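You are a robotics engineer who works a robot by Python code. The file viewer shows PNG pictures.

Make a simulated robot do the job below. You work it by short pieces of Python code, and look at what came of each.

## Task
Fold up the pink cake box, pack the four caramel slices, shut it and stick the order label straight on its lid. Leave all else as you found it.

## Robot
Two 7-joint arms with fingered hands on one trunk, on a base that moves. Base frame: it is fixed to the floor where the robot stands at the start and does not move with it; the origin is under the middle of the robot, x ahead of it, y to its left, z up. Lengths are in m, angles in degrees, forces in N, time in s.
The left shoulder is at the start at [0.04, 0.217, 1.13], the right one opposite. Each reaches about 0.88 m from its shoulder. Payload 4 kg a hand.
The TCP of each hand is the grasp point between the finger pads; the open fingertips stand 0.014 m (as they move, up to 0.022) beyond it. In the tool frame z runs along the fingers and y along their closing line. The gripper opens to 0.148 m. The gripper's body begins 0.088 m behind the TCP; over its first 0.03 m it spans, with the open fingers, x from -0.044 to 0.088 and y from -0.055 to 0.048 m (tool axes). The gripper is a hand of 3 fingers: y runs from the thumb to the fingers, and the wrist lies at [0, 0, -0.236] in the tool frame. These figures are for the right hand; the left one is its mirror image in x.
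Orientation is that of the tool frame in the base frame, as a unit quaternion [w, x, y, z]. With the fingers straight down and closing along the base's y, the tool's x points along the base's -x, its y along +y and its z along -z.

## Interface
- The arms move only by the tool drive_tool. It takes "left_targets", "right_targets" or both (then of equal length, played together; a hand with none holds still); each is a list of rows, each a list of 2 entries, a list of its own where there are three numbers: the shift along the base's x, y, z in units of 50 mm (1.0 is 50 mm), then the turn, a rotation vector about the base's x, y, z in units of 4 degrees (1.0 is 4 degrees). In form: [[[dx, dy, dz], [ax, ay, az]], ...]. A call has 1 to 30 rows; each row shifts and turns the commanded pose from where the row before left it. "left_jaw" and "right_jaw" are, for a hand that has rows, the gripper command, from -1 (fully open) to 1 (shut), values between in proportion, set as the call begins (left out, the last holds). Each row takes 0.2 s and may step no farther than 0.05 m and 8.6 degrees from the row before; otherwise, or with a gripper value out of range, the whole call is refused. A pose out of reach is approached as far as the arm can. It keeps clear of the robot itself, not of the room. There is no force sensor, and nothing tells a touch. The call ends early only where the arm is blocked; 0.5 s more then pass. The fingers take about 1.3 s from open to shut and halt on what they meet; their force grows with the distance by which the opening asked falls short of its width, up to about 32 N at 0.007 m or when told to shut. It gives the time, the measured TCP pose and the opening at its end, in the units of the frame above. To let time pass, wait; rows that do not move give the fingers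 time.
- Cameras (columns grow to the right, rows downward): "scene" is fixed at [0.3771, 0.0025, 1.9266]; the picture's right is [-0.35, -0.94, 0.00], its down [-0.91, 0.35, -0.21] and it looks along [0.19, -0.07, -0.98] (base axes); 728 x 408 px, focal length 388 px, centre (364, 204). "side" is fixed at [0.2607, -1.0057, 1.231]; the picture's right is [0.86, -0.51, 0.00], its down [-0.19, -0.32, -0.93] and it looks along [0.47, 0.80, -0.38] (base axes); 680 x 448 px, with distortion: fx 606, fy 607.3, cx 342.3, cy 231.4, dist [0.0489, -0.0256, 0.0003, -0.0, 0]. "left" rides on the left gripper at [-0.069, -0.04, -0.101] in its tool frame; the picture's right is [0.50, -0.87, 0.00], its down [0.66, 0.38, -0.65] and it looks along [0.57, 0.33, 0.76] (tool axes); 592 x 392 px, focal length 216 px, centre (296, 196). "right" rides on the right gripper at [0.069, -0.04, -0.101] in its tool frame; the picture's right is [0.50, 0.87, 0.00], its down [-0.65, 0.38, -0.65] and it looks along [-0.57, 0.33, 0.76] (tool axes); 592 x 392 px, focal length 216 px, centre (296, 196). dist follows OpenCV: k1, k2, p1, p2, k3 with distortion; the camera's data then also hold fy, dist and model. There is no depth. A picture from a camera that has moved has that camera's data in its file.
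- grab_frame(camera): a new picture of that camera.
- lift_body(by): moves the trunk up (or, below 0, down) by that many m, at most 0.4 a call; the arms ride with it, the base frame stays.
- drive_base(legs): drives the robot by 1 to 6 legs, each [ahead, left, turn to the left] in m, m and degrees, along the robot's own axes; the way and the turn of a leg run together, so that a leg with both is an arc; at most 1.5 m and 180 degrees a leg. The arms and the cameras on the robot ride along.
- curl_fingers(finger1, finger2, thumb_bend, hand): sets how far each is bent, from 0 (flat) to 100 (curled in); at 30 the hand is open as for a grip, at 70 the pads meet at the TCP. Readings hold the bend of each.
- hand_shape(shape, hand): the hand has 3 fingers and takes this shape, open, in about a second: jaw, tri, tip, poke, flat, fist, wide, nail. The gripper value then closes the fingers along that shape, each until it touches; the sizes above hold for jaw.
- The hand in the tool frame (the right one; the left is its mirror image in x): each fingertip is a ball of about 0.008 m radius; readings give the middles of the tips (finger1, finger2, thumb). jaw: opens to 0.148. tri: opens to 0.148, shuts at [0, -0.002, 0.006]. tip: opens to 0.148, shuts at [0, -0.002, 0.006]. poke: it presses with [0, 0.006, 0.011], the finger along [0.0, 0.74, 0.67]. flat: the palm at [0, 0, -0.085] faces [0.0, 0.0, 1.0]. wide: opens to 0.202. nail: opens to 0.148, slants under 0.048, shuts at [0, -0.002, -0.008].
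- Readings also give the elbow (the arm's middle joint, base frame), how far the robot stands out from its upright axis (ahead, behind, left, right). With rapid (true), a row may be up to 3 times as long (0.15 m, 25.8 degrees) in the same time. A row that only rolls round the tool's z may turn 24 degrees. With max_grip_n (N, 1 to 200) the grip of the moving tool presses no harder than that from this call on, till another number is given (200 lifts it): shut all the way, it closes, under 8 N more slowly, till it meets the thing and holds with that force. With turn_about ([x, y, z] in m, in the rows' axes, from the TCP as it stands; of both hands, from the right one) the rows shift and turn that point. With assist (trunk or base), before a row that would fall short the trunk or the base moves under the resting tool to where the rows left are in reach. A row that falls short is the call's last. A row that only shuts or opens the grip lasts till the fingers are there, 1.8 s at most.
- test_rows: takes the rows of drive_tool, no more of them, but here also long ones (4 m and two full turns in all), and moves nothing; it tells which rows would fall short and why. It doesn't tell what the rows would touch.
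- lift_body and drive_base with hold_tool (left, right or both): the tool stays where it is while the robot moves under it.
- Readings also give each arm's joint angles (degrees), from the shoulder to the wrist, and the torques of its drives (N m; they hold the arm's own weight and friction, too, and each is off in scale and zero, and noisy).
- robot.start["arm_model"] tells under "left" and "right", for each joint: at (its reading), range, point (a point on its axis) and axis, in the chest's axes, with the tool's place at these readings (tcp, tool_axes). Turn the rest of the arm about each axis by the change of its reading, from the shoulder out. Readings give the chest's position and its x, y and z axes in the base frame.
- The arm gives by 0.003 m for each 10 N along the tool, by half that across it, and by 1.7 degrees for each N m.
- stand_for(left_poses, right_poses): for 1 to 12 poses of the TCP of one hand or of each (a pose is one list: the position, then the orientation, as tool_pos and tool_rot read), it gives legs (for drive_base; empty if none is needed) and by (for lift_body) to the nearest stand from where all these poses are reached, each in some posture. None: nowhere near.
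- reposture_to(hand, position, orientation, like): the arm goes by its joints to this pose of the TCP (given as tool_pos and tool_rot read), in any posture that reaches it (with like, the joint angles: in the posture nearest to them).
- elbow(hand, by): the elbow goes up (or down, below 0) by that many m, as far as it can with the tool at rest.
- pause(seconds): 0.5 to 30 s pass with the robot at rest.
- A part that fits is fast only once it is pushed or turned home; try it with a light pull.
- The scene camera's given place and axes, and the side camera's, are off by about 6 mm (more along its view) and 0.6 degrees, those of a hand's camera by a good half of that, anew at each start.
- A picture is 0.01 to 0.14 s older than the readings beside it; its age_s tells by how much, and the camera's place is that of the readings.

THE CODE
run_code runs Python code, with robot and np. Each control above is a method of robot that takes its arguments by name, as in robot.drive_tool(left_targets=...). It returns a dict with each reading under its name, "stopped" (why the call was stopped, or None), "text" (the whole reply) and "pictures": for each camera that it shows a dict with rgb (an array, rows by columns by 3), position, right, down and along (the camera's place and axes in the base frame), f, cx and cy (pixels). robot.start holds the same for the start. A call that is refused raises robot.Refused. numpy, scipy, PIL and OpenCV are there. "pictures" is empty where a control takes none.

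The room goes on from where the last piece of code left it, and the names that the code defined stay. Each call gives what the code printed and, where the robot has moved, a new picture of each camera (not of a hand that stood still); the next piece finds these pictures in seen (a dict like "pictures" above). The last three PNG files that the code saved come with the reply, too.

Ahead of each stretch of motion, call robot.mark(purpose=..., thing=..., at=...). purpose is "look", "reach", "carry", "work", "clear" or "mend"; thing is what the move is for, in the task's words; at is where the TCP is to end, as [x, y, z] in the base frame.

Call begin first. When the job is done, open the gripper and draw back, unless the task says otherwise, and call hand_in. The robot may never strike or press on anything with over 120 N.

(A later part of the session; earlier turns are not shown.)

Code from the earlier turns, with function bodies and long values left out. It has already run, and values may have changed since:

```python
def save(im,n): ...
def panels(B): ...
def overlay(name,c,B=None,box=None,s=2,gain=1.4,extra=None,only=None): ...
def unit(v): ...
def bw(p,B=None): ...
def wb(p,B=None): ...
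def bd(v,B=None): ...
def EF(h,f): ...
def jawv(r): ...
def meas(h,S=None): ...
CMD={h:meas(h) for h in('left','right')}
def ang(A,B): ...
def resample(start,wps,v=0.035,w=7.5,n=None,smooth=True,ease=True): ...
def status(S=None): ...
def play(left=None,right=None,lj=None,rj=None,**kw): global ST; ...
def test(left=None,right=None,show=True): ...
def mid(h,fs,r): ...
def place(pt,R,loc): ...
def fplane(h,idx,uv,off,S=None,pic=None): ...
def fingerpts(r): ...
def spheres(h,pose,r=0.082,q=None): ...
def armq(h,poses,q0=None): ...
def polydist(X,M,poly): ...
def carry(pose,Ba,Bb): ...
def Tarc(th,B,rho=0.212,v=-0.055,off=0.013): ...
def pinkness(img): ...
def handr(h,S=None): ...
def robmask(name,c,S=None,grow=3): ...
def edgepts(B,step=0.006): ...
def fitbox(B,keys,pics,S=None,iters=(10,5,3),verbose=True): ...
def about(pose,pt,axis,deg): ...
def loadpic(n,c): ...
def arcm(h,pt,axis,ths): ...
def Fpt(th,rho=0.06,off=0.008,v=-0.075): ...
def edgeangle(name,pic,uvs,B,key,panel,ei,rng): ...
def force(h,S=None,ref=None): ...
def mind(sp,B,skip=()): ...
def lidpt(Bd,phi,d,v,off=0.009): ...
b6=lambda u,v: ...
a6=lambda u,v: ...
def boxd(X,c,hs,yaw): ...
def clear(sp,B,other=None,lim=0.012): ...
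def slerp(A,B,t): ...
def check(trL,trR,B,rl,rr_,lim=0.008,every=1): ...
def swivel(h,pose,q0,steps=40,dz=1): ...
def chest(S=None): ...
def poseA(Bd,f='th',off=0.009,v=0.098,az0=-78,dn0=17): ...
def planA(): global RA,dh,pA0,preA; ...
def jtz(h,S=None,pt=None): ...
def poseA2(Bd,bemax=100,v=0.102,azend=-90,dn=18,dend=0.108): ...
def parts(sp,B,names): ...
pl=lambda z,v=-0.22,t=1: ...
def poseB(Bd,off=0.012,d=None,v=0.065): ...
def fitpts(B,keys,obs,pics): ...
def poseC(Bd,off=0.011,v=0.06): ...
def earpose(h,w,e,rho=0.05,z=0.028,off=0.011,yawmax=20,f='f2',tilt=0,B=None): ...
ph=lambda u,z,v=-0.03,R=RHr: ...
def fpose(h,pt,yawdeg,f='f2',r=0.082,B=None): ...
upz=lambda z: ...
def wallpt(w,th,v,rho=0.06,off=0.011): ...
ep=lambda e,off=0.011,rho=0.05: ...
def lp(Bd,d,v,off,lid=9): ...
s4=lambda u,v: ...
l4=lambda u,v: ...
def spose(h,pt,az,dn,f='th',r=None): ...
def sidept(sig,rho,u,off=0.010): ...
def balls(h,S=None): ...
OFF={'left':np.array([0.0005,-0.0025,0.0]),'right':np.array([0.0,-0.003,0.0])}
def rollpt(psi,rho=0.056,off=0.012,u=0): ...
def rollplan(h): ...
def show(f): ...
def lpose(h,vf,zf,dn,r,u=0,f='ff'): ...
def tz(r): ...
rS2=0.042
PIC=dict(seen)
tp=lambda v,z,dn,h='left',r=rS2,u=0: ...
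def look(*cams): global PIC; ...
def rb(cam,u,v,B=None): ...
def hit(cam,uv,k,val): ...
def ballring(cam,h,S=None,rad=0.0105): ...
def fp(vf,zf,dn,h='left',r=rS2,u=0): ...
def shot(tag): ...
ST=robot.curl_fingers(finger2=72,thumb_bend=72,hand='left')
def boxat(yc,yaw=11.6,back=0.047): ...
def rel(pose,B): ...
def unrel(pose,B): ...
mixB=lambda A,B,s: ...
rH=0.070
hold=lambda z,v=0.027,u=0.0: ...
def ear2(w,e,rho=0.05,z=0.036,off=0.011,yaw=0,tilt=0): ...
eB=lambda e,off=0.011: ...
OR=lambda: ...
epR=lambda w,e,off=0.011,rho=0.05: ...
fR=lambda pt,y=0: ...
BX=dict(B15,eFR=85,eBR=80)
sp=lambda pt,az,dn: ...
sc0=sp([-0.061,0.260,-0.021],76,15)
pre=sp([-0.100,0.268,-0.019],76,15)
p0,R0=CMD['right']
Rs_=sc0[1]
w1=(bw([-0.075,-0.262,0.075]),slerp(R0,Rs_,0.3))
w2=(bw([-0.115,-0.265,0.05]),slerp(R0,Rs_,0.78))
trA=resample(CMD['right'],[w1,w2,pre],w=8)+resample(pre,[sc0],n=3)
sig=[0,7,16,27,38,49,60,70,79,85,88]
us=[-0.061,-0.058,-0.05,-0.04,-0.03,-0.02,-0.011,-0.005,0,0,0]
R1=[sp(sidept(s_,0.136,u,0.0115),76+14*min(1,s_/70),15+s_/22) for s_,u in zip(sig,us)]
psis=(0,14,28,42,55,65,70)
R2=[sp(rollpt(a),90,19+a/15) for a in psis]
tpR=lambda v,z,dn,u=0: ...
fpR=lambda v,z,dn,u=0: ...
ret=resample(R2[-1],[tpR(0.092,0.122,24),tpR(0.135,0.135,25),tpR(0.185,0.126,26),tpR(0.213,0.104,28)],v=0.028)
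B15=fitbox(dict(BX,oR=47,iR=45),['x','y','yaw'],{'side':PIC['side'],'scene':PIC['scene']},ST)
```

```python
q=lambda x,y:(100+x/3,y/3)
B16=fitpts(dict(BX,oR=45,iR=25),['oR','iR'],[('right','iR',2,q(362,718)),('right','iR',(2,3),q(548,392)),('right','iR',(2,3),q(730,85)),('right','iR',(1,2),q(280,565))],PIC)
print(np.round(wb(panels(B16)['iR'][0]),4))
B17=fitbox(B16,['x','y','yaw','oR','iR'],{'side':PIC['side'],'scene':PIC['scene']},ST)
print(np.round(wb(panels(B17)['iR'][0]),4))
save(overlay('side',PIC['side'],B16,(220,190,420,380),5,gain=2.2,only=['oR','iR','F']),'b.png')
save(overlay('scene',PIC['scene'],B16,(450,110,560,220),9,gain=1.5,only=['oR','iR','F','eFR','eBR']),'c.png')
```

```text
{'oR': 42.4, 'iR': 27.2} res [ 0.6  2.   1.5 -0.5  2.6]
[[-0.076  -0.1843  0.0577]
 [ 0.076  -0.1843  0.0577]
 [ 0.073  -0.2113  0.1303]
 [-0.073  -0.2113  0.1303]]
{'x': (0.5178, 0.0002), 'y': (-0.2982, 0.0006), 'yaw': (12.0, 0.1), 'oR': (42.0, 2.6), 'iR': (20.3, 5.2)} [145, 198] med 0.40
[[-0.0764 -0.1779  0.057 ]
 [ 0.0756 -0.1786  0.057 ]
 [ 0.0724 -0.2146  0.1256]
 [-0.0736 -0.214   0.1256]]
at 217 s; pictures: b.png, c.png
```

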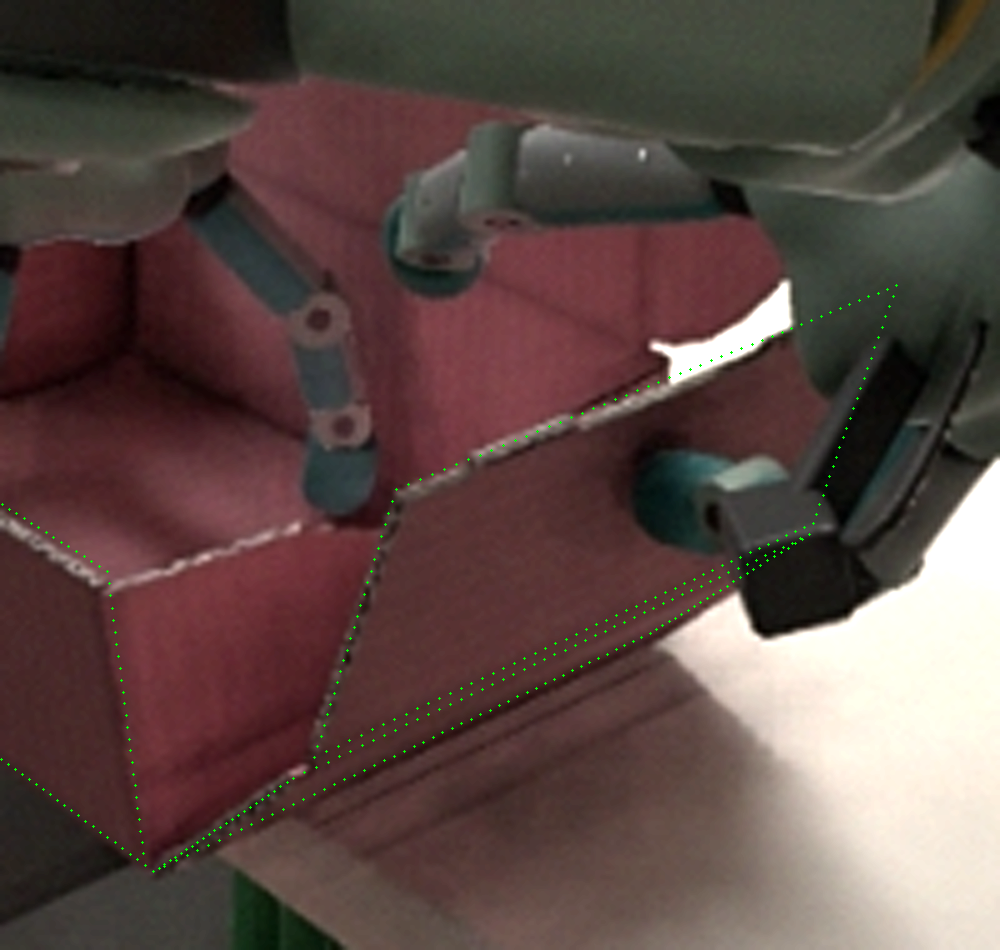

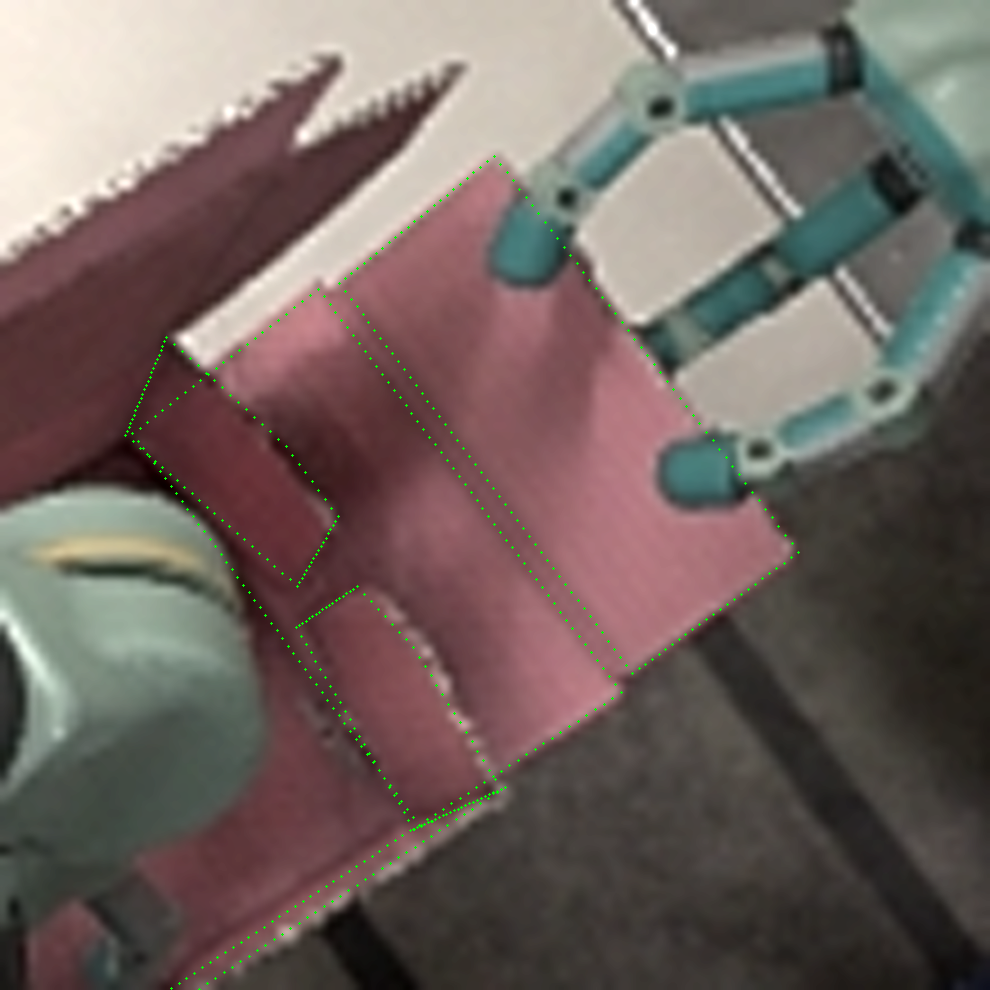

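```python
OFF['right']=np.array([0.003,-0.003,0.0])
WP=[tpR(0.258,0.100,22),tpR(0.283,0.075,21),tpR(0.278,0.037,22),tpR(0.235,0.033,24),tpR(0.198,0.038,27),tpR(0.165,0.043,29),tpR(0.146,0.051,34),tpR(0.1365,0.059,43),tpR(0.135,0.069,61)]
t1=resample(CMD['right'],WP,v=0.026,w=7)
t2=resample(t1[-1],[fpR(0.079,0.086,57),fpR(0.0785,0.074,58)],n=3,smooth=False,ease=False)
for p,R in t1+t2: print(np.round(wb(p+R@[0,-0.045,0.007])[1:],3),np.round(wb(p+R@[0,0.0225,0.007])[1:],3),end=' | ')
print()
check(None,t1[:7],dict(BX,oR=36,iR=21),rH,rS2,lim=0.008)
qs,es=armq('right',t1+t2);print(es.max(),qs[-1].round(0))
```

```text
[-0.232  0.103] [-0.202  0.163] | [-0.251  0.099] [-0.224  0.161] | [-0.269  0.088] [-0.245  0.151] | [-0.281  0.071] [-0.257  0.134] | [-0.28   0.051] [-0.255  0.114] | [-0.266  0.038] [-0.24   0.101] | [-0.245  0.035] [-0.218  0.096] | [-0.222  0.035] [-0.194  0.097] | [-0.2    0.038] [-0.169  0.098] | [-0.177  0.042] [-0.144  0.102] | [-0.158  0.048] [-0.122  0.105] | [-0.146  0.054] [-0.104  0.107] | [-0.141  0.059] [-0.093  0.107] | [-0.139  0.063] [-0.086  0.105] | [-0.139  0.067] [-0.082  0.103] | [-0.138  0.069] [-0.079  0.102] | [-0.138  0.058] [-0.081  0.093] | [-0.139  0.048] [-0.082  0.084] | [-0.139  0.038] [-0.082  0.074] | 
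0 L {} R {'iR': 'th2 -8'}
5 L {} R {'iR': 'f22 2'}
6 L {} R {'iR': 'f12 -11'}
N 7 ik 0.0002 0.0081 [  98.    5. -126.   96.  113.  -63.   31.] [  71.   24. -119.    5.  -66.  152.  -10.]
0.11515823592403109 [  78.    4. -130.    5.  -66.  129.   21.]
at 217 s; pictures: none, as the robot has not moved
```

```python
WP=[fpR(0.222,0.160,36),fpR(0.250,0.140,41),fpR(0.251,0.105,41),fpR(0.225,0.093,40),fpR(0.175,0.097,38),fpR(0.135,0.103,37),fpR(0.106,0.107,38),tpR(0.1365,0.059,44),tpR(0.135,0.069,61)]
t1=resample(CMD['right'],WP,v=0.026,w=7)
t2=resample(t1[-1],[fpR(0.079,0.086,57),fpR(0.0785,0.074,58)],n=3,smooth=False,ease=False)
for p,R in t1+t2: print(np.round(wb(p+R@[0,-0.045,0.007])[1:],3),np.round(wb(p+R@[0,0.0225,0.007])[1:],3),end=' | ')
print()
check(None,t1[:7],dict(BX,oR=36,iR=21),rH,rS2,lim=0.008)
qs,es=armq('right',t1+t2);print(es.max(),qs[:,3].round(0),qs[-1].round(0))
r=test(right=t1+t2)
```

```text
[-0.236  0.104] [-0.201  0.162] | [-0.26   0.103] [-0.221  0.158] | [-0.283  0.093] [-0.24   0.146] | [-0.295  0.076] [-0.25   0.127] | [-0.291  0.057] [-0.247  0.108] | [-0.273  0.045] [-0.23   0.097] | [-0.249  0.043] [-0.206  0.095] | [-0.224  0.044] [-0.182  0.097] | [-0.199  0.047] [-0.158  0.1  ] | [-0.174  0.05 ] [-0.133  0.104] | [-0.153  0.054] [-0.111  0.107] | [-0.142  0.059] [-0.095  0.107] | [-0.139  0.063] [-0.086  0.105] | [-0.139  0.067] [-0.082  0.103] | [-0.138  0.069] [-0.079  0.102] | [-0.138  0.058] [-0.081  0.093] | [-0.139  0.048] [-0.082  0.084] | [-0.139  0.038] [-0.082  0.074] | 
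0 L {} R {'iR': 'th2 -6'}
4 L {} R {'iR': 'f22 4'}
5 L {} R {'iR': 'f21 -5'}
6 L {} R {'iR': 'f11 -4'}
N 7 ik 0.0002 0.0002 [  98.    5. -126.   96.  113.  -63.   31.] [  85.   43. -112.   58.  -55.   94.   41.]
0.000178324699090652 [58. 56. 53. 50. 49. 52. 58. 63. 68. 73. 78. 84. 89. 92. 94. 92. 91. 91.] [  96.   37. -121.   91.  -65.   58.   88.]
every row is in reach
right fingertips at the last pose, as now bent (base frame): [[0.502, -0.39, 0.894], [0.572, -0.374, 0.894], [0.548, -0.434, 0.861]]
at 217 s; pictures: scene, side
```

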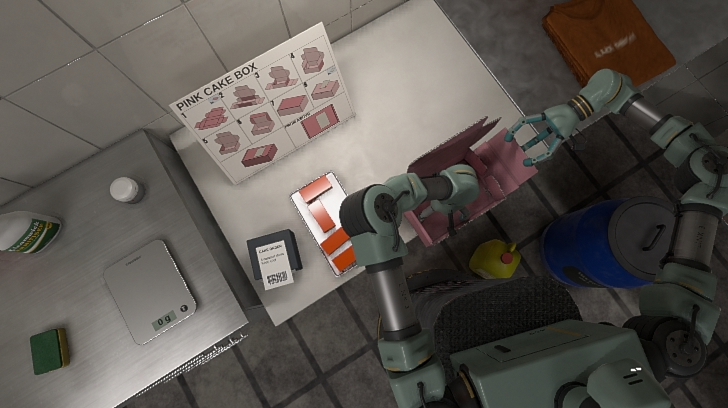

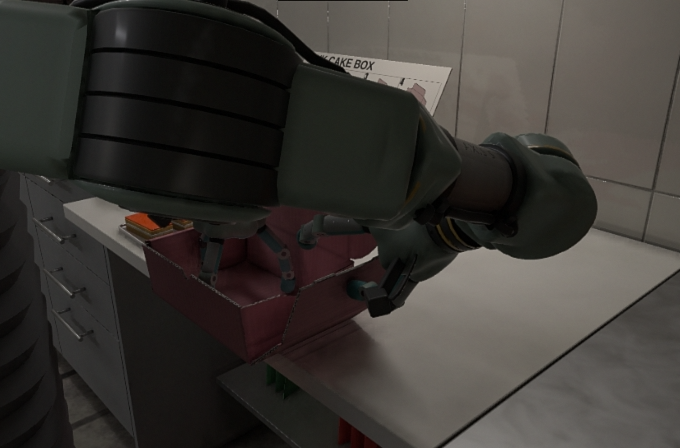

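```python
robot.mark(purpose='reach',thing='right inner side panel of the pink cake box',at=t1[5][0].tolist())
play(right=t1[:3]);look()
B17=fitbox(dict(BX,oR=38,iR=22),['oR','iR'],{'side':PIC['side'],'scene':PIC['scene'],'right':PIC['right']},ST)
print(np.round(wb(panels(B17)['iR'][0]),4),np.round(wb(balls('right')),4))
save(overlay('side',PIC['side'],B17,(220,190,440,380),5,gain=2.2,only=['oR','iR','F']),'b.png')
```

```text
{'oR': (45.2, 0.4), 'iR': (22.0, 0.9)} [184, 222, 152] med 0.58
[[-0.076  -0.1816  0.0605]
 [ 0.076  -0.1816  0.0605]
 [ 0.073  -0.2116  0.132 ]
 [-0.073  -0.2116  0.132 ]] [[-0.0387 -0.2358  0.1464]
 [ 0.0389 -0.2359  0.1465]
 [ 0.0006 -0.2786  0.0946]]
at 218 s; pictures: scene, right, side, b.png
```

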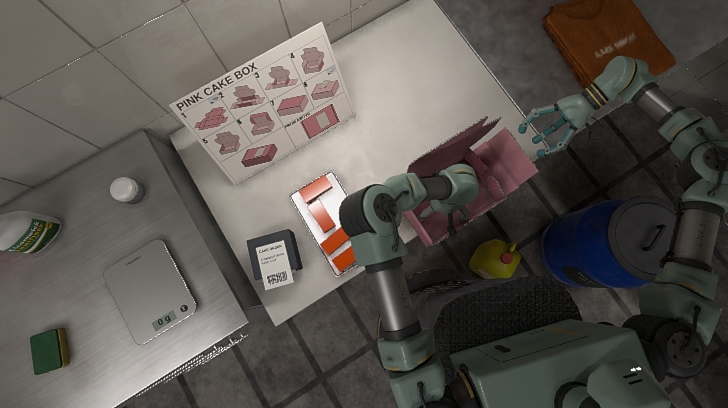

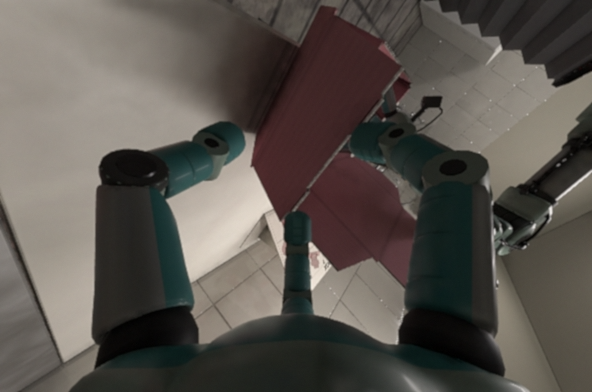

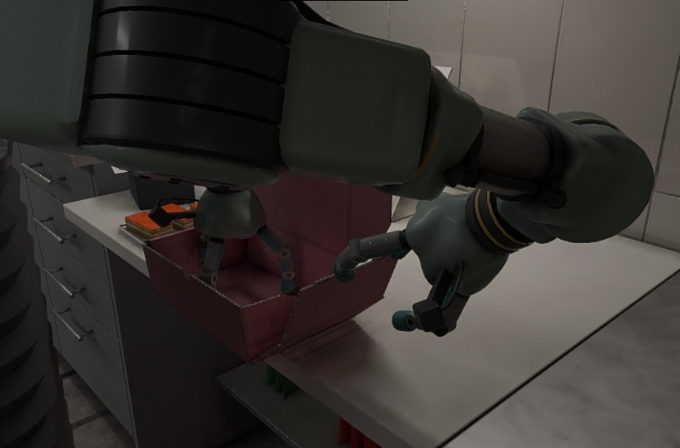

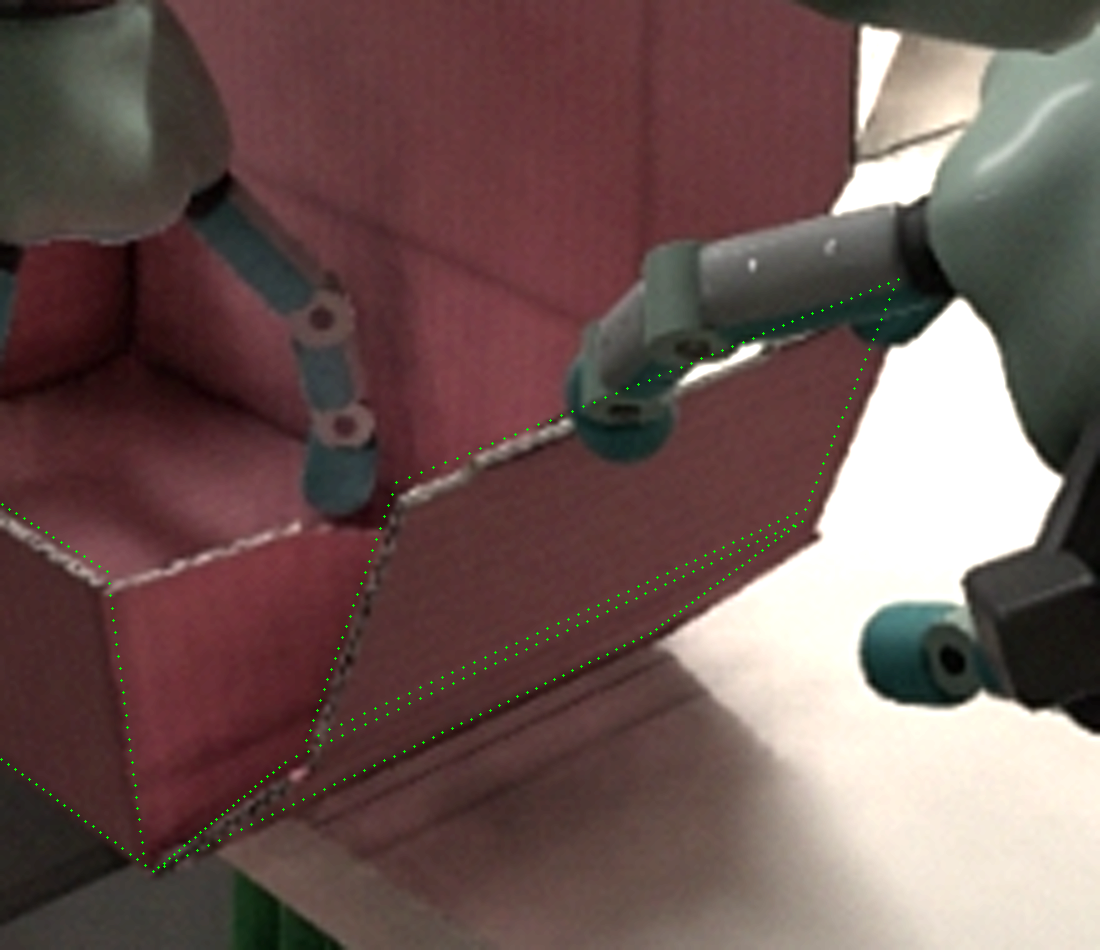

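```python
WP=[fpR(0.235,0.118,40),fpR(0.215,0.101,39),fpR(0.175,0.100,38),fpR(0.135,0.104,37),fpR(0.106,0.107,38),tpR(0.1365,0.059,44),tpR(0.135,0.069,61)]
t1=resample(CMD['right'],WP,v=0.024,w=7)
t2=resample(t1[-1],[fpR(0.079,0.086,57),fpR(0.0785,0.072,58)],n=3,smooth=False,ease=False)
robot.mark(purpose='work',thing='right inner side panel of the pink cake box',at=t2[-1][0].tolist())
play(right=t1+t2);status();print(np.round(wb(balls('right')),4))
look('left','right')
save(overlay('right',PIC['right'],dict(BX,oR=90,iR=112),(130,0,490,330),3,gain=2.2,only=['oR','iR','F']),'a.png')
save(overlay('left',PIC['left'],None,(0,150,330,392),3.5,gain=2.6),'b.png')
```

```text
t 221.3 stopped: None
left pos [ 0.5135 -0.2798  0.8369] err mm [-0.5  1.2 13.9] deg 0.3 open 0.1234 bend [36.0, 37.0, 37.0] 
   q [98.4, 4.7, -126.4, 97.2, 111.8, -62.5, 32.1] tq [6.92, -0.54, -2.05, 0.2, -0.19, -0.01, -0.04] 
   tips(box) [[-0.0614, -0.0091, 0.0114], [0.0612, -0.0098, 0.0111], [0.0008, 0.0947, 0.0106]]
right pos [ 0.5418 -0.4011  0.8898] err mm [-2.2  5.1  3.8] deg 0.2 open 0.0686 bend [51.0, 51.0, 52.0] 
   q [96.1, 37.9, -121.1, 93.0, -66.0, 56.3, 90.0] tq [15.58, 0.67, 4.32, 0.98, -0.19, 0.23, -0.02] 
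   tips(box) [[-0.0356, -0.0768, 0.0761], [0.0393, -0.0766, 0.0762], [0.0018, -0.1315, 0.0429]]
[[-0.0382 -0.075   0.076 ]
 [ 0.0419 -0.0748  0.0762]
 [ 0.0018 -0.1336  0.0404]]
at 221 s; pictures: scene, right, side, a.png, b.png
```

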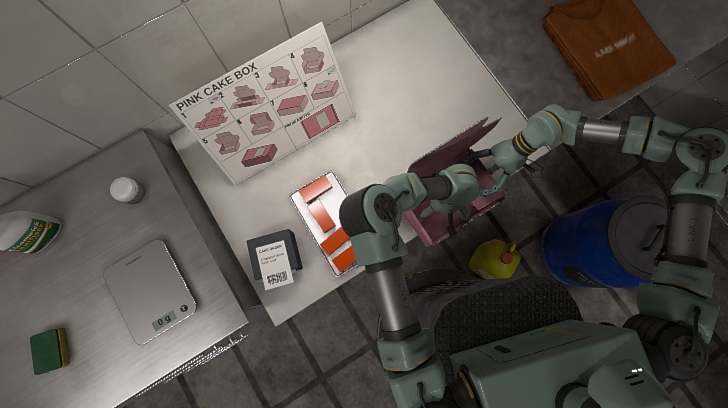

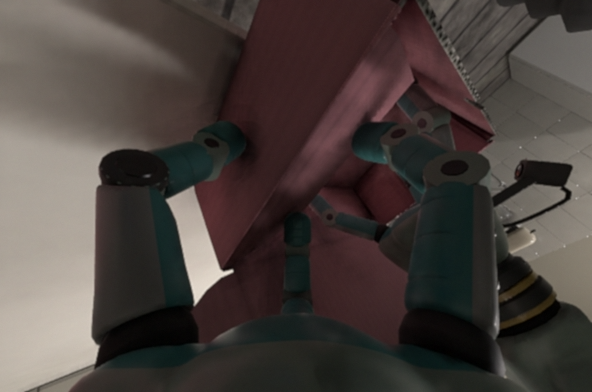

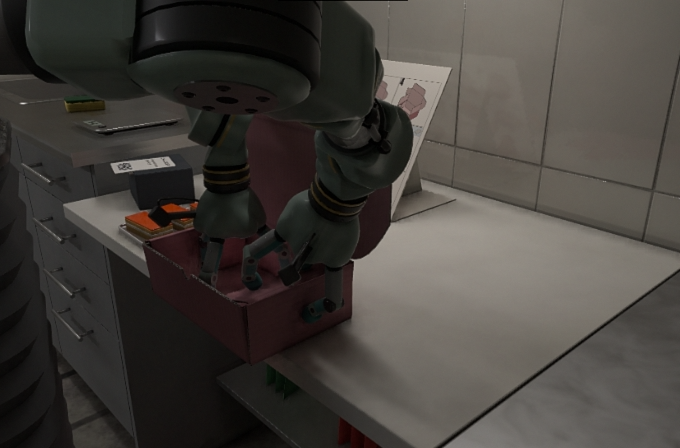

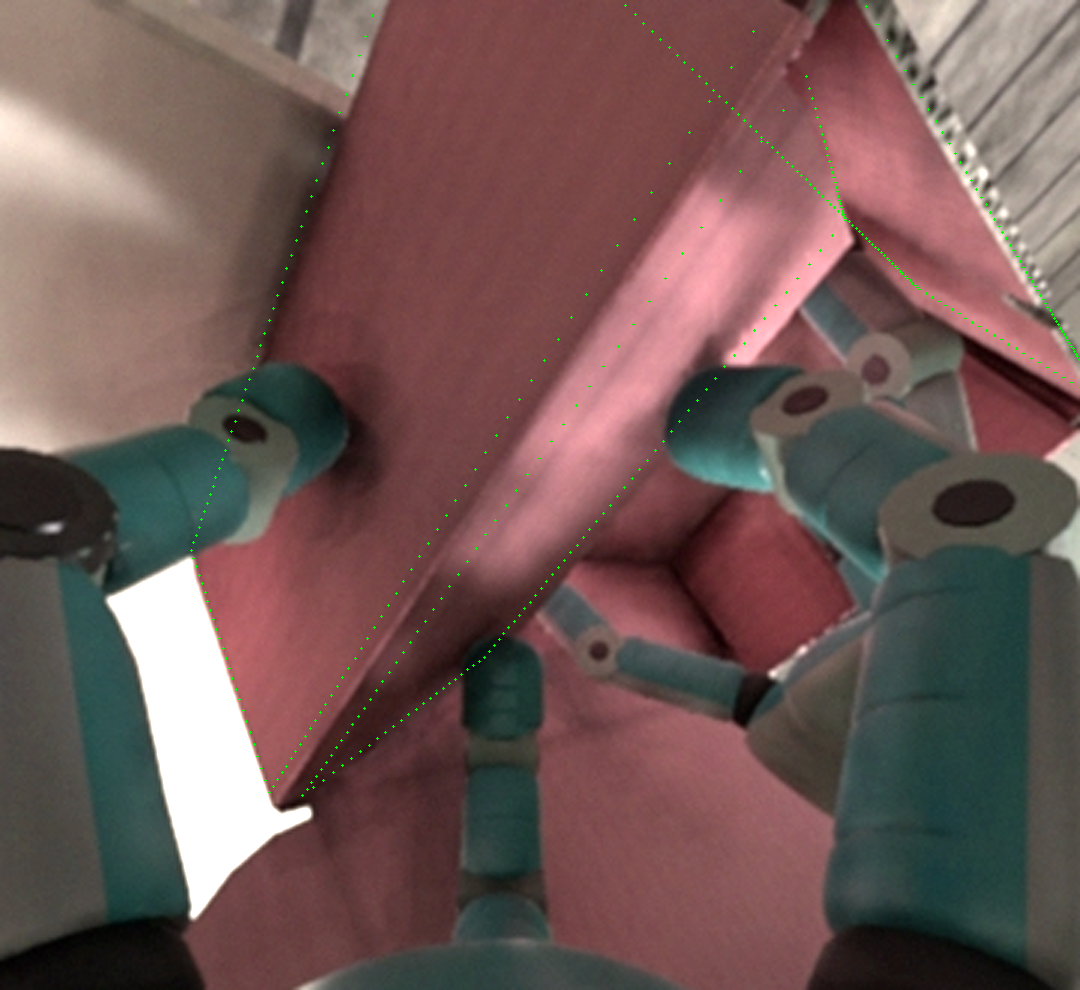

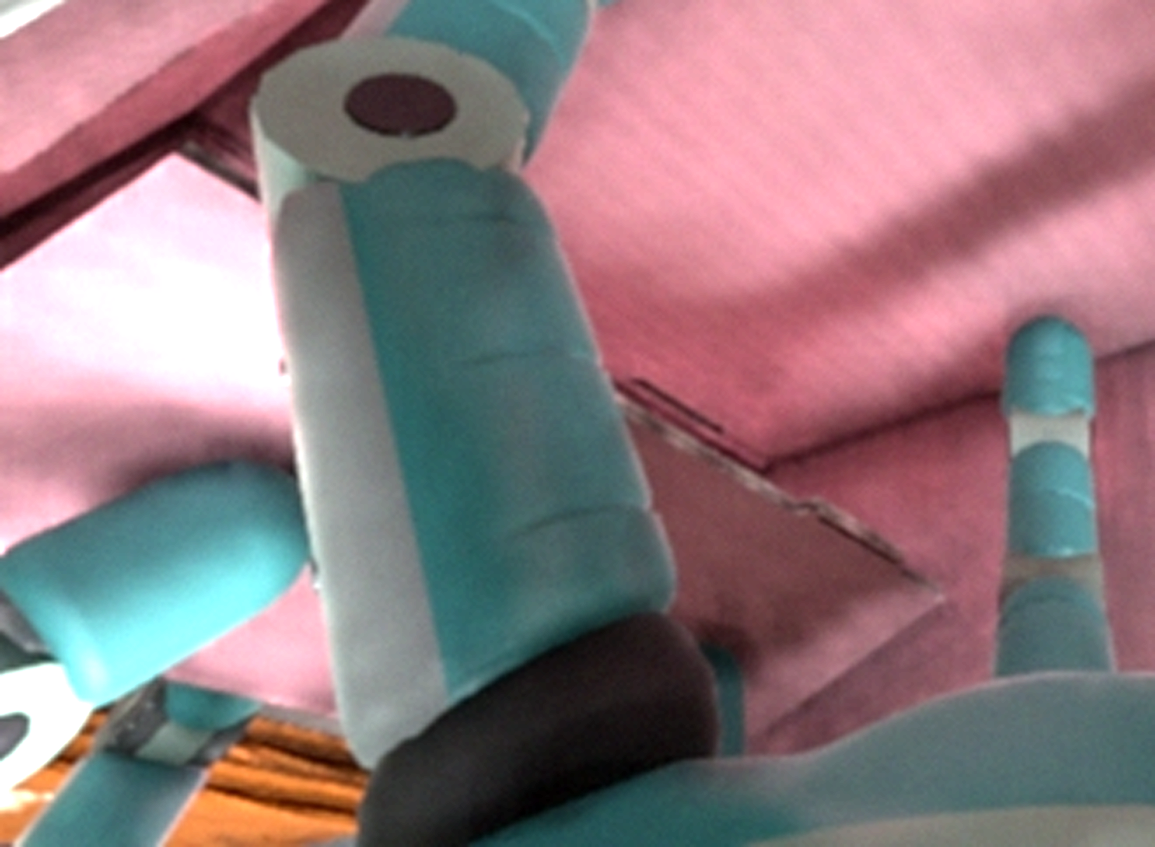

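```python
OFF['right']=np.array([0.002,-0.005,0.0])
t1=resample(CMD['right'],[fpR(0.0765,0.058,63),fpR(0.080,0.045,71)],n=4)
robot.mark(purpose='work',thing='right inner side panel of the pink cake box',at=fpR(0.093,0.026,89)[0].tolist())
play(right=t1);e=(meas('right')[0]-CMD['right'][0])*1000;print(np.round(e,1),np.round(wb(balls('right')),4))
if e[2]<7:
    play(right=resample(CMD['right'],[fpR(0.086,0.034,81),fpR(0.093,0.026,89)],n=4))
status();print(np.round(wb(balls('right')),4))
look('left')
save(overlay('left',PIC['left'],None,(0,150,330,392),3.5,gain=2.6),'b.png')
```

```text
[-3.6  5.6  1.3] [[-0.0394 -0.0799  0.0463]
 [ 0.0392 -0.0797  0.0471]
 [-0.0004 -0.1427  0.0247]]
t 224.1 stopped: None
left pos [ 0.5126 -0.2795  0.8361] err mm [-1.4  1.5 13.1] deg 0.4 open 0.1225 bend [37.0, 37.0, 37.0] 
   q [98.2, 4.6, -126.5, 97.0, 111.8, -62.4, 32.1] tq [6.06, -0.72, -2.85, 1.22, 0.16, -0.35, -0.14] 
   tips(box) [[-0.0605, -0.0083, 0.0106], [0.0592, -0.0088, 0.0105], [-0.0003, 0.0952, 0.0097]]
right pos [ 0.5436 -0.4174  0.8542] err mm [-2.8  5.   1.6] deg 0.2 open 0.0678 bend [52.0, 51.0, 52.0] 
   q [100.5, 25.1, -127.8, 99.9, -102.0, 64.4, 124.9] tq [16.87, 1.16, 3.86, -0.82, -0.51, 0.45, -0.12] 
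   tips(box) [[-0.0356, -0.0943, 0.0291], [0.037, -0.0938, 0.0298], [0.0003, -0.157, 0.0278]]
[[-0.0382 -0.0928  0.0281]
 [ 0.0396 -0.0922  0.0289]
 [ 0.0003 -0.16    0.0267]]
at 224 s; pictures: scene, right, side, b.png
```

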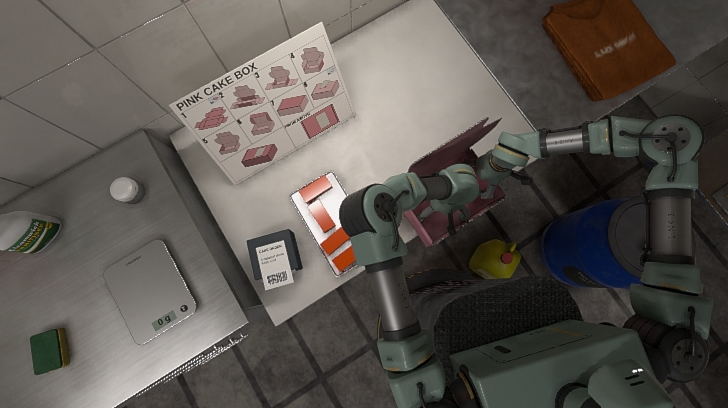

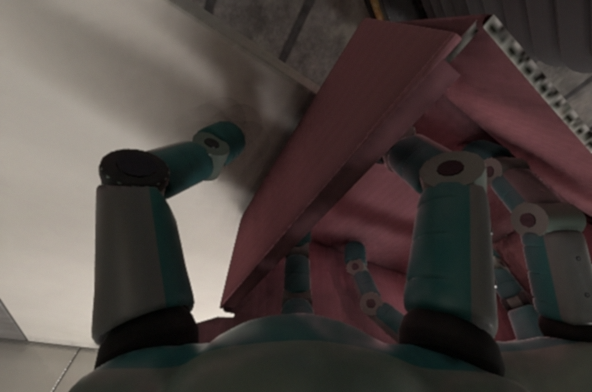

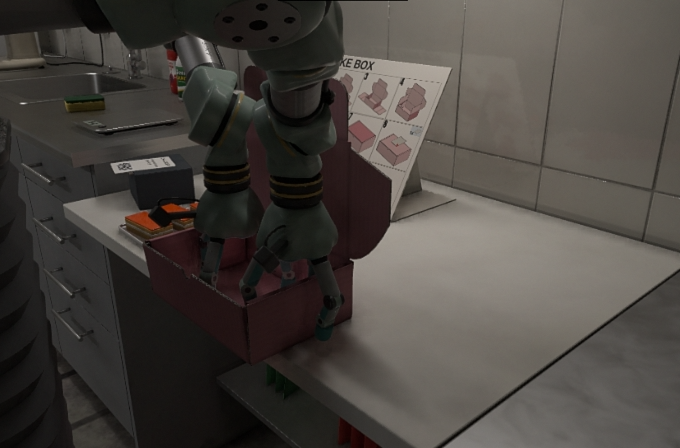

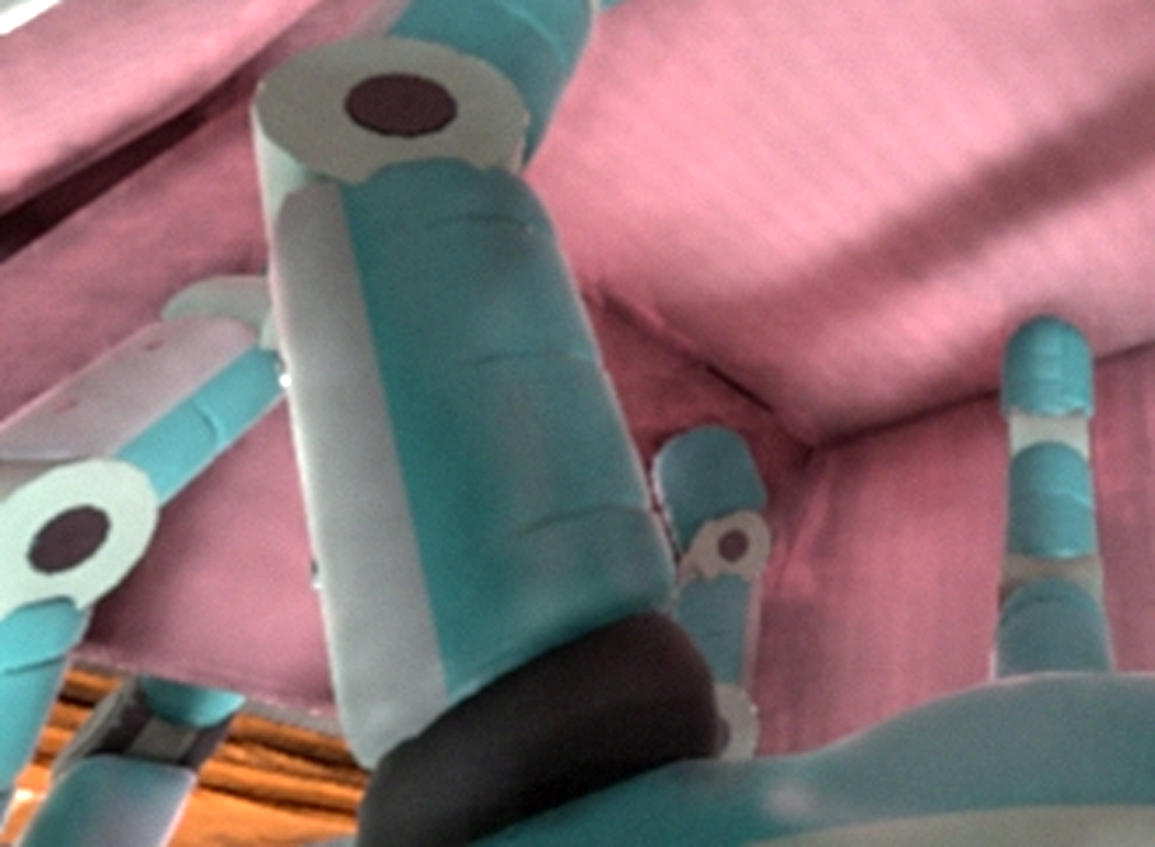

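```python
robot.mark(purpose='work',thing='right double wall of the pink cake box',at=CMD['right'][0].tolist())
pR=(CMD['right'][0]+bd([0,-0.001,-0.001]),CMD['right'][1])
play(right=[pR]*7,rj=1);status();print(np.round(wb(balls('right')),4))
look('left')
save(overlay('left',PIC['left'],None,(0,150,330,392),3.5,gain=2.6),'b.png')
```

```text
t 226.0 stopped: None
left pos [ 0.5127 -0.2798  0.8363] err mm [-1.3  1.2 13.3] deg 0.3 open 0.1234 bend [37.0, 37.0, 37.0] 
   q [98.2, 4.5, -126.5, 97.0, 111.7, -62.4, 32.2] tq [5.96, 0.11, -2.12, 0.79, -0.02, -0.2, -0.11] 
   tips(box) [[-0.0604, -0.0086, 0.0106], [0.0593, -0.0092, 0.0109], [-0.0003, 0.0948, 0.0099]]
right pos [ 0.5443 -0.4171  0.8542] err mm [-2.4  6.3  2.6] deg 0.3 open 0.0383 bend [53.0, 54.0, 66.0] 
   q [100.3, 25.1, -127.8, 99.8, -102.2, 64.2, 124.8] tq [17.27, 1.82, 3.64, -0.34, -0.3, 0.65, -0.07] 
   tips(box) [[-0.0333, -0.0933, 0.0286], [0.0331, -0.0934, 0.0282], [0.0006, -0.131, 0.0278]]
[[-0.0358 -0.0917  0.0276]
 [ 0.0356 -0.0917  0.0272]
 [ 0.0005 -0.134   0.0267]]
at 226 s; pictures: scene, right, side, b.png
```

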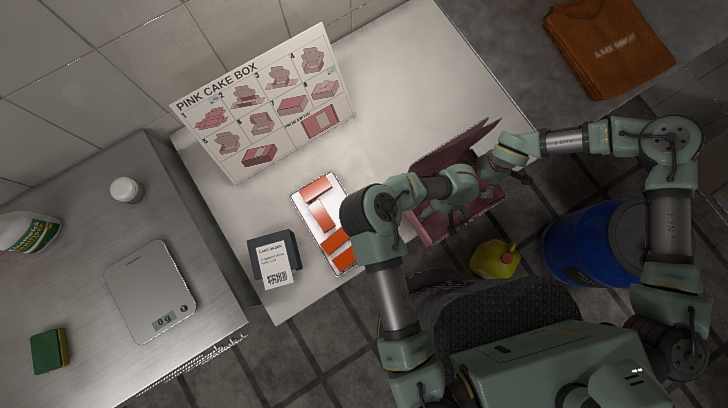

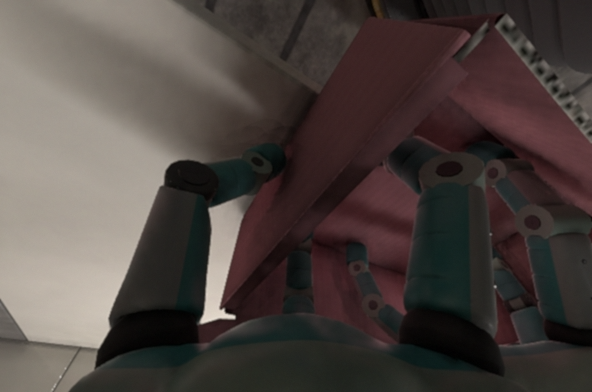

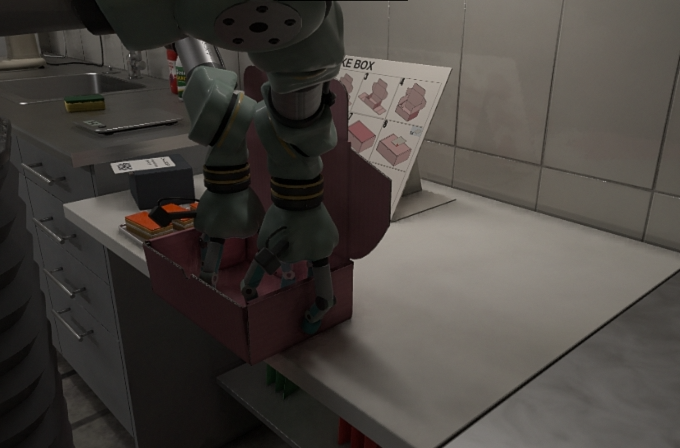

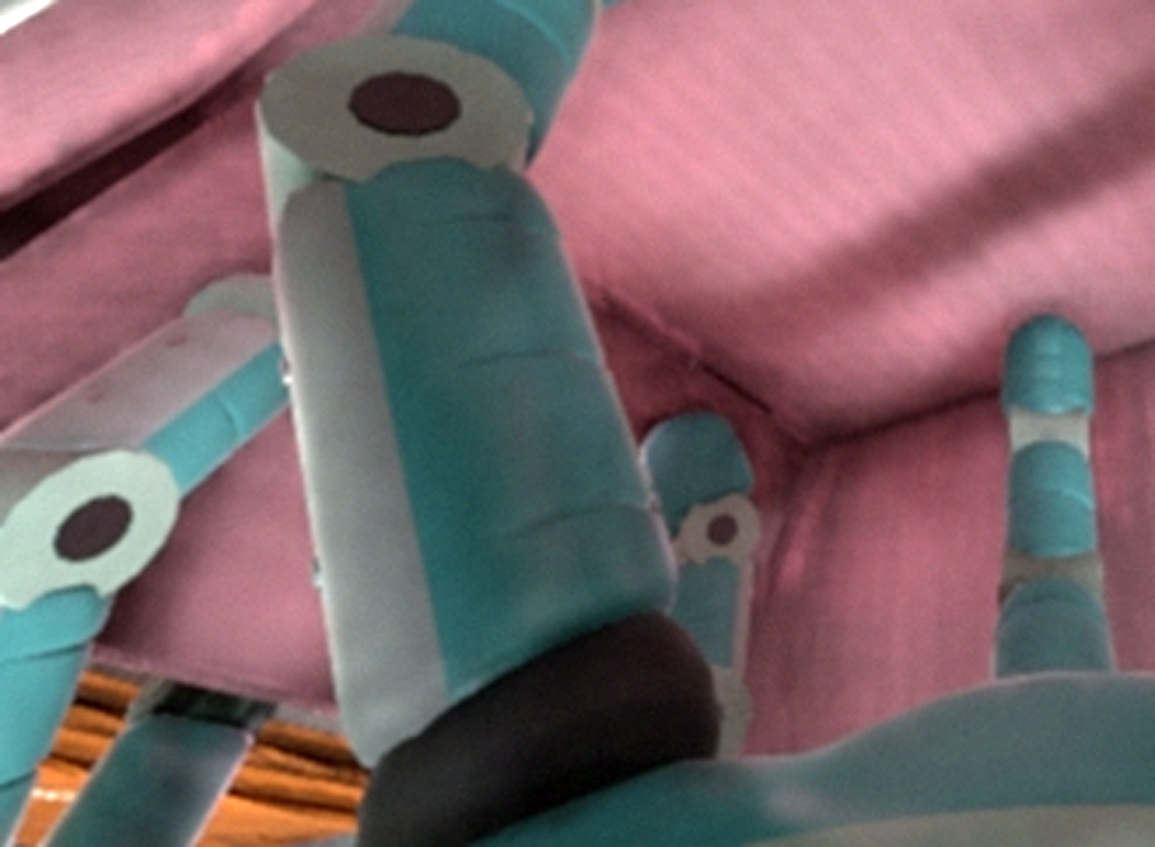

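```python
p0,R0=CMD['right']
tr=[(p0+bd([0,-0.004,0.0005]),R0),(p0+bd([0,-0.008,0.001]),R0),(p0+bd([0,-0.010,0.0015]),R0),(p0+bd([0,-0.010,0.0015]),R0)]
robot.mark(purpose='work',thing='right inner side panel of the pink cake box',at=tr[-1][0].tolist())
play(right=tr,rj=1);status();print(np.round(wb(balls('right')),4))
look('left')
save(overlay('left',PIC['left'],None,(0,150,330,392),3.5,gain=2.6),'b.png')
```

```text
t 227.4 stopped: None
left pos [ 0.5126 -0.2794  0.8362] err mm [-1.4  1.6 13.2] deg 0.5 open 0.1232 bend [37.0, 37.0, 37.0] 
   q [98.3, 4.5, -126.6, 97.4, 111.1, -62.2, 32.9] tq [6.32, 0.32, -2.5, 0.47, -0.04, -0.37, -0.02] 
   tips(box) [[-0.0604, -0.0083, 0.0104], [0.0593, -0.0088, 0.0111], [-0.0003, 0.0952, 0.0096]]
right pos [ 0.5452 -0.4243  0.8528] err mm [-3.6  8.8 -0.3] deg 0.5 open 0.0193 bend [71.0, 71.0, 69.0] 
   q [100.4, 25.9, -128.1, 99.6, -101.9, 64.2, 123.5] tq [20.45, 4.07, 4.33, -1.79, -0.74, 1.3, -0.1] 
   tips(box) [[-0.0058, -0.1098, 0.0347], [0.0053, -0.1099, 0.0352], [-0.0002, -0.1291, 0.0294]]
[[-0.0072 -0.1071  0.0338]
 [ 0.0064 -0.1071  0.0343]
 [-0.0004 -0.132   0.0283]]
at 227 s; pictures: scene, right, side, b.png
```

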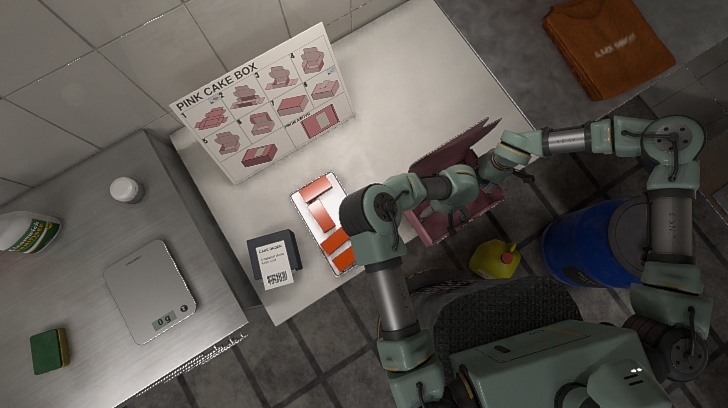

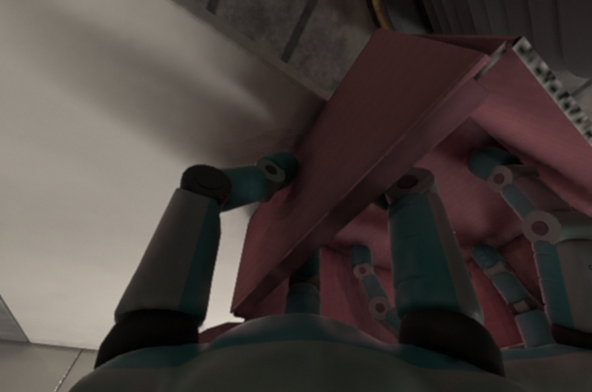

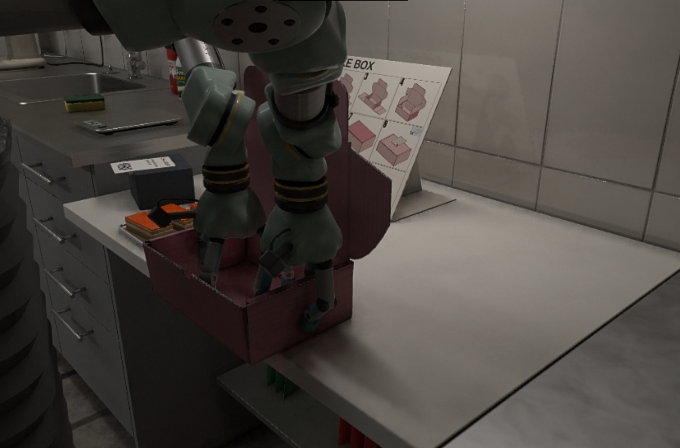

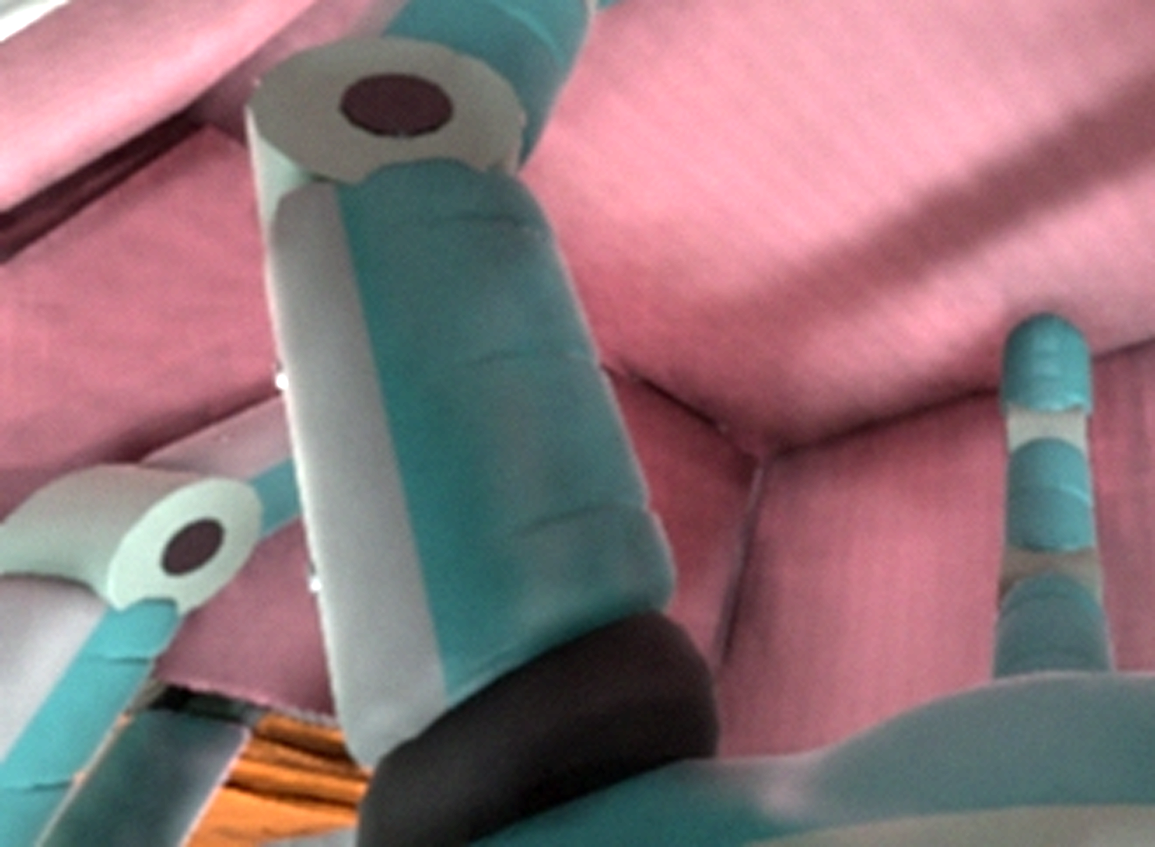

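```python
BR=dict(oR=90,iR=180,eFR=90,eBR=90)
look()
BX=fitbox(dict(BX,**BR),['x','y','yaw','F','B','lid'],{'side':PIC['side'],'scene':PIC['scene']},ST)
rF=0.060;OFF['right']=np.array([0.002,-0.004,0.0])
def ballpose(h,f,pt,R,r): return place(bw(np.array(pt)+OFF[h]),R,unit(EF(h,f))*(r+0.003)+[0,0,0.007])
def flappose(h,th,uh,rho=0.052,off=0.0115,z=0.186,r=rF):
    s=1 if h=='left' else -1;t=np.radians(th)
    return ballpose(h,'f2',[uh-rho*np.sin(t)+off*np.cos(t),s*(0.1125+rho*np.cos(t)+off*np.sin(t)),z],spose(h,[0,0,0],90,90)[1],r)
ths=[0,4,14,30,48,66,84,100,110,116];uhs=[0.088,0.075,0.069,0.069,0.069,0.069,0.069,0.070,0.071,0.072]
def flapplan(h):
    s=1 if h=='left' else -1;Rv=spose(h,[0,0,0],90,90)[1]
    app=[ballpose(h,'f2',p,Rv,rF) for p in([0.062,s*0.205,0.17],[0.095,s*0.213,0.186],[0.114,s*0.195,0.187],[0.108,s*0.168,0.186])]
    arc=[flappose(h,t,u) for t,u in zip(ths,uhs)]
    back=[flappose(h,t,u,off=o,z=z) for t,u,o,z in((104,0.073,0.0115,0.186),(86,0.076,0.0115,0.186),(66,0.08,0.013,0.19),(50,0.083,0.02,0.205))]
    return app,arc,back
app,arc,back=flapplan('right');p0,R0=CMD['right'];Rv=app[0][1]
tr0=[(p0+bd([0,0.003,0]),R0),(p0+bd([0,0.004,0.004]),R0)]
tr0+=resample(tr0[-1],[(bw([0.002,-0.124,0.105]),Rv),(bw([0.004,-0.16,0.135]),Rv)]+app,v=0.036)
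check(None,tr0[2:],BX,rH,rF,lim=0.007)
lidof=lambda uh:90-BX['B']+np.degrees(np.arcsin((0.0886-uh)/0.107))
check(None,arc,lambda i:dict(BX,fR=ths[i],lid=lidof(uhs[i])),rH,rF,lim=0.004)
print([(l,parts(spheres('left',meas('left'),rH,ST['left_joint angles']),dict(BX,lid=l),['lid','tuck'])) for l in(13,16,19)])
qs,es=armq('right',tr0+arc);print(es.max(),qs[::4].round(0))
```

```text
{'x': (0.5181, 0.0002), 'y': (-0.3029, 0.0004), 'yaw': (12.0, 0.1), 'F': (87.8, 0.4), 'B': (82.0, 0.7), 'lid': (9.5, 0.9)} [214, 161] med 0.48
0 L {} R {'iR': 'f12 6'}
1 L {} R {'iR': 'f12 6'}
N 10 ik 0.0002 0.0001 [  98.    4. -126.   96.  112.  -62.   32.] [ 115.   28. -127.   82.  -87.   84.   91.]
0 L {} R {'fR': 'f22 -2'}
1 L {} R {'fR': 'f22 -2'}
2 L {} R {'fR': 'f22 -1'}
3 L {} R {'fR': 'f22 1'}
4 L {} R {'fR': 'f22 2'}
5 L {} R {'fR': 'f22 3'}
6 L {} R {'fR': 'f21 2'}
7 L {} R {'fR': 'f21 1'}
8 L {} R {'fR': 'f21 -1'}
9 L {} R {'fR': 'f21 -2'}
N 10 ik 0.0002 0.0001 [  98.    4. -126.   96.  112.  -62.   32.] [ 121.   32. -126.  109.  -91.   77.  116.]
[(13, {}), (16, {'wrist': (8, 'tuck'), 'fore': (5, 'tuck')}), (19, {'wrist': (-2, 'tuck'), 'fore': (-6, 'tuck')})]
0.00023332445495629955 [[ 100.   26. -128.   98. -101.   64.  121.]
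 [ 110.   28. -127.  101.  -96.   72.  116.]
 [ 116.   34. -129.   88.  -89.   81.   91.]
 [ 116.   29. -127.   85.  -87.   83.   93.]
 [ 120.   35. -128.  102.  -91.   80.  104.]
 [ 121.   33. -126.  109.  -92.   78.  115.]]
at 227 s; pictures: none, as the robot has not moved
```

```python
import inspect
status()
look('scene','side','left','right')
print(BX)
save('a_scene.png',PIC['scene']['rgb']) if False else None
```

```text
t 227.4 stopped: None
left pos [ 0.5126 -0.2794  0.8362] err mm [-1.4  1.6 13.2] deg 0.5 open 0.1232 bend [37.0, 37.0, 37.0] 
   q [98.3, 4.5, -126.6, 97.4, 111.1, -62.2, 32.9] tq [6.32, 0.32, -2.5, 0.47, -0.04, -0.37, -0.02] 
   tips(box) [[-0.0601, -0.0107, 0.0104], [0.0596, -0.0107, 0.0111], [-0.0003, 0.0931, 0.0096]]
right pos [ 0.5452 -0.4243  0.8528] err mm [-3.6  8.8 -0.3] deg 0.5 open 0.0193 bend [71.0, 71.0, 69.0] 
   q [100.4, 25.9, -128.1, 99.6, -101.9, 64.2, 123.5] tq [20.45, 4.07, 4.33, -1.79, -0.74, 1.3, -0.1] 
   tips(box) [[-0.0051, -0.112, 0.0347], [0.006, -0.1121, 0.0352], [0.0007, -0.1312, 0.0294]]
{'x': 0.5181075744291718, 'y': -0.302884296590352, 'z': 0.82, 'yaw': 12.030672948622959, 'B': 81.99036128976898, 'lid': 9.543249584068148, 'tuck': 0, 'fL': 2, 'fR': 0, 'F': 87.82325792630351, 'tilt': 0, 'eBL': 90, 'eBR': 90, 'eFL': 90, 'oL': 90, 'iL': 180, 'eFR': 90, 'oR': 90, 'iR': 180}
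at 227 s; pictures: none, as the robot has not moved
```

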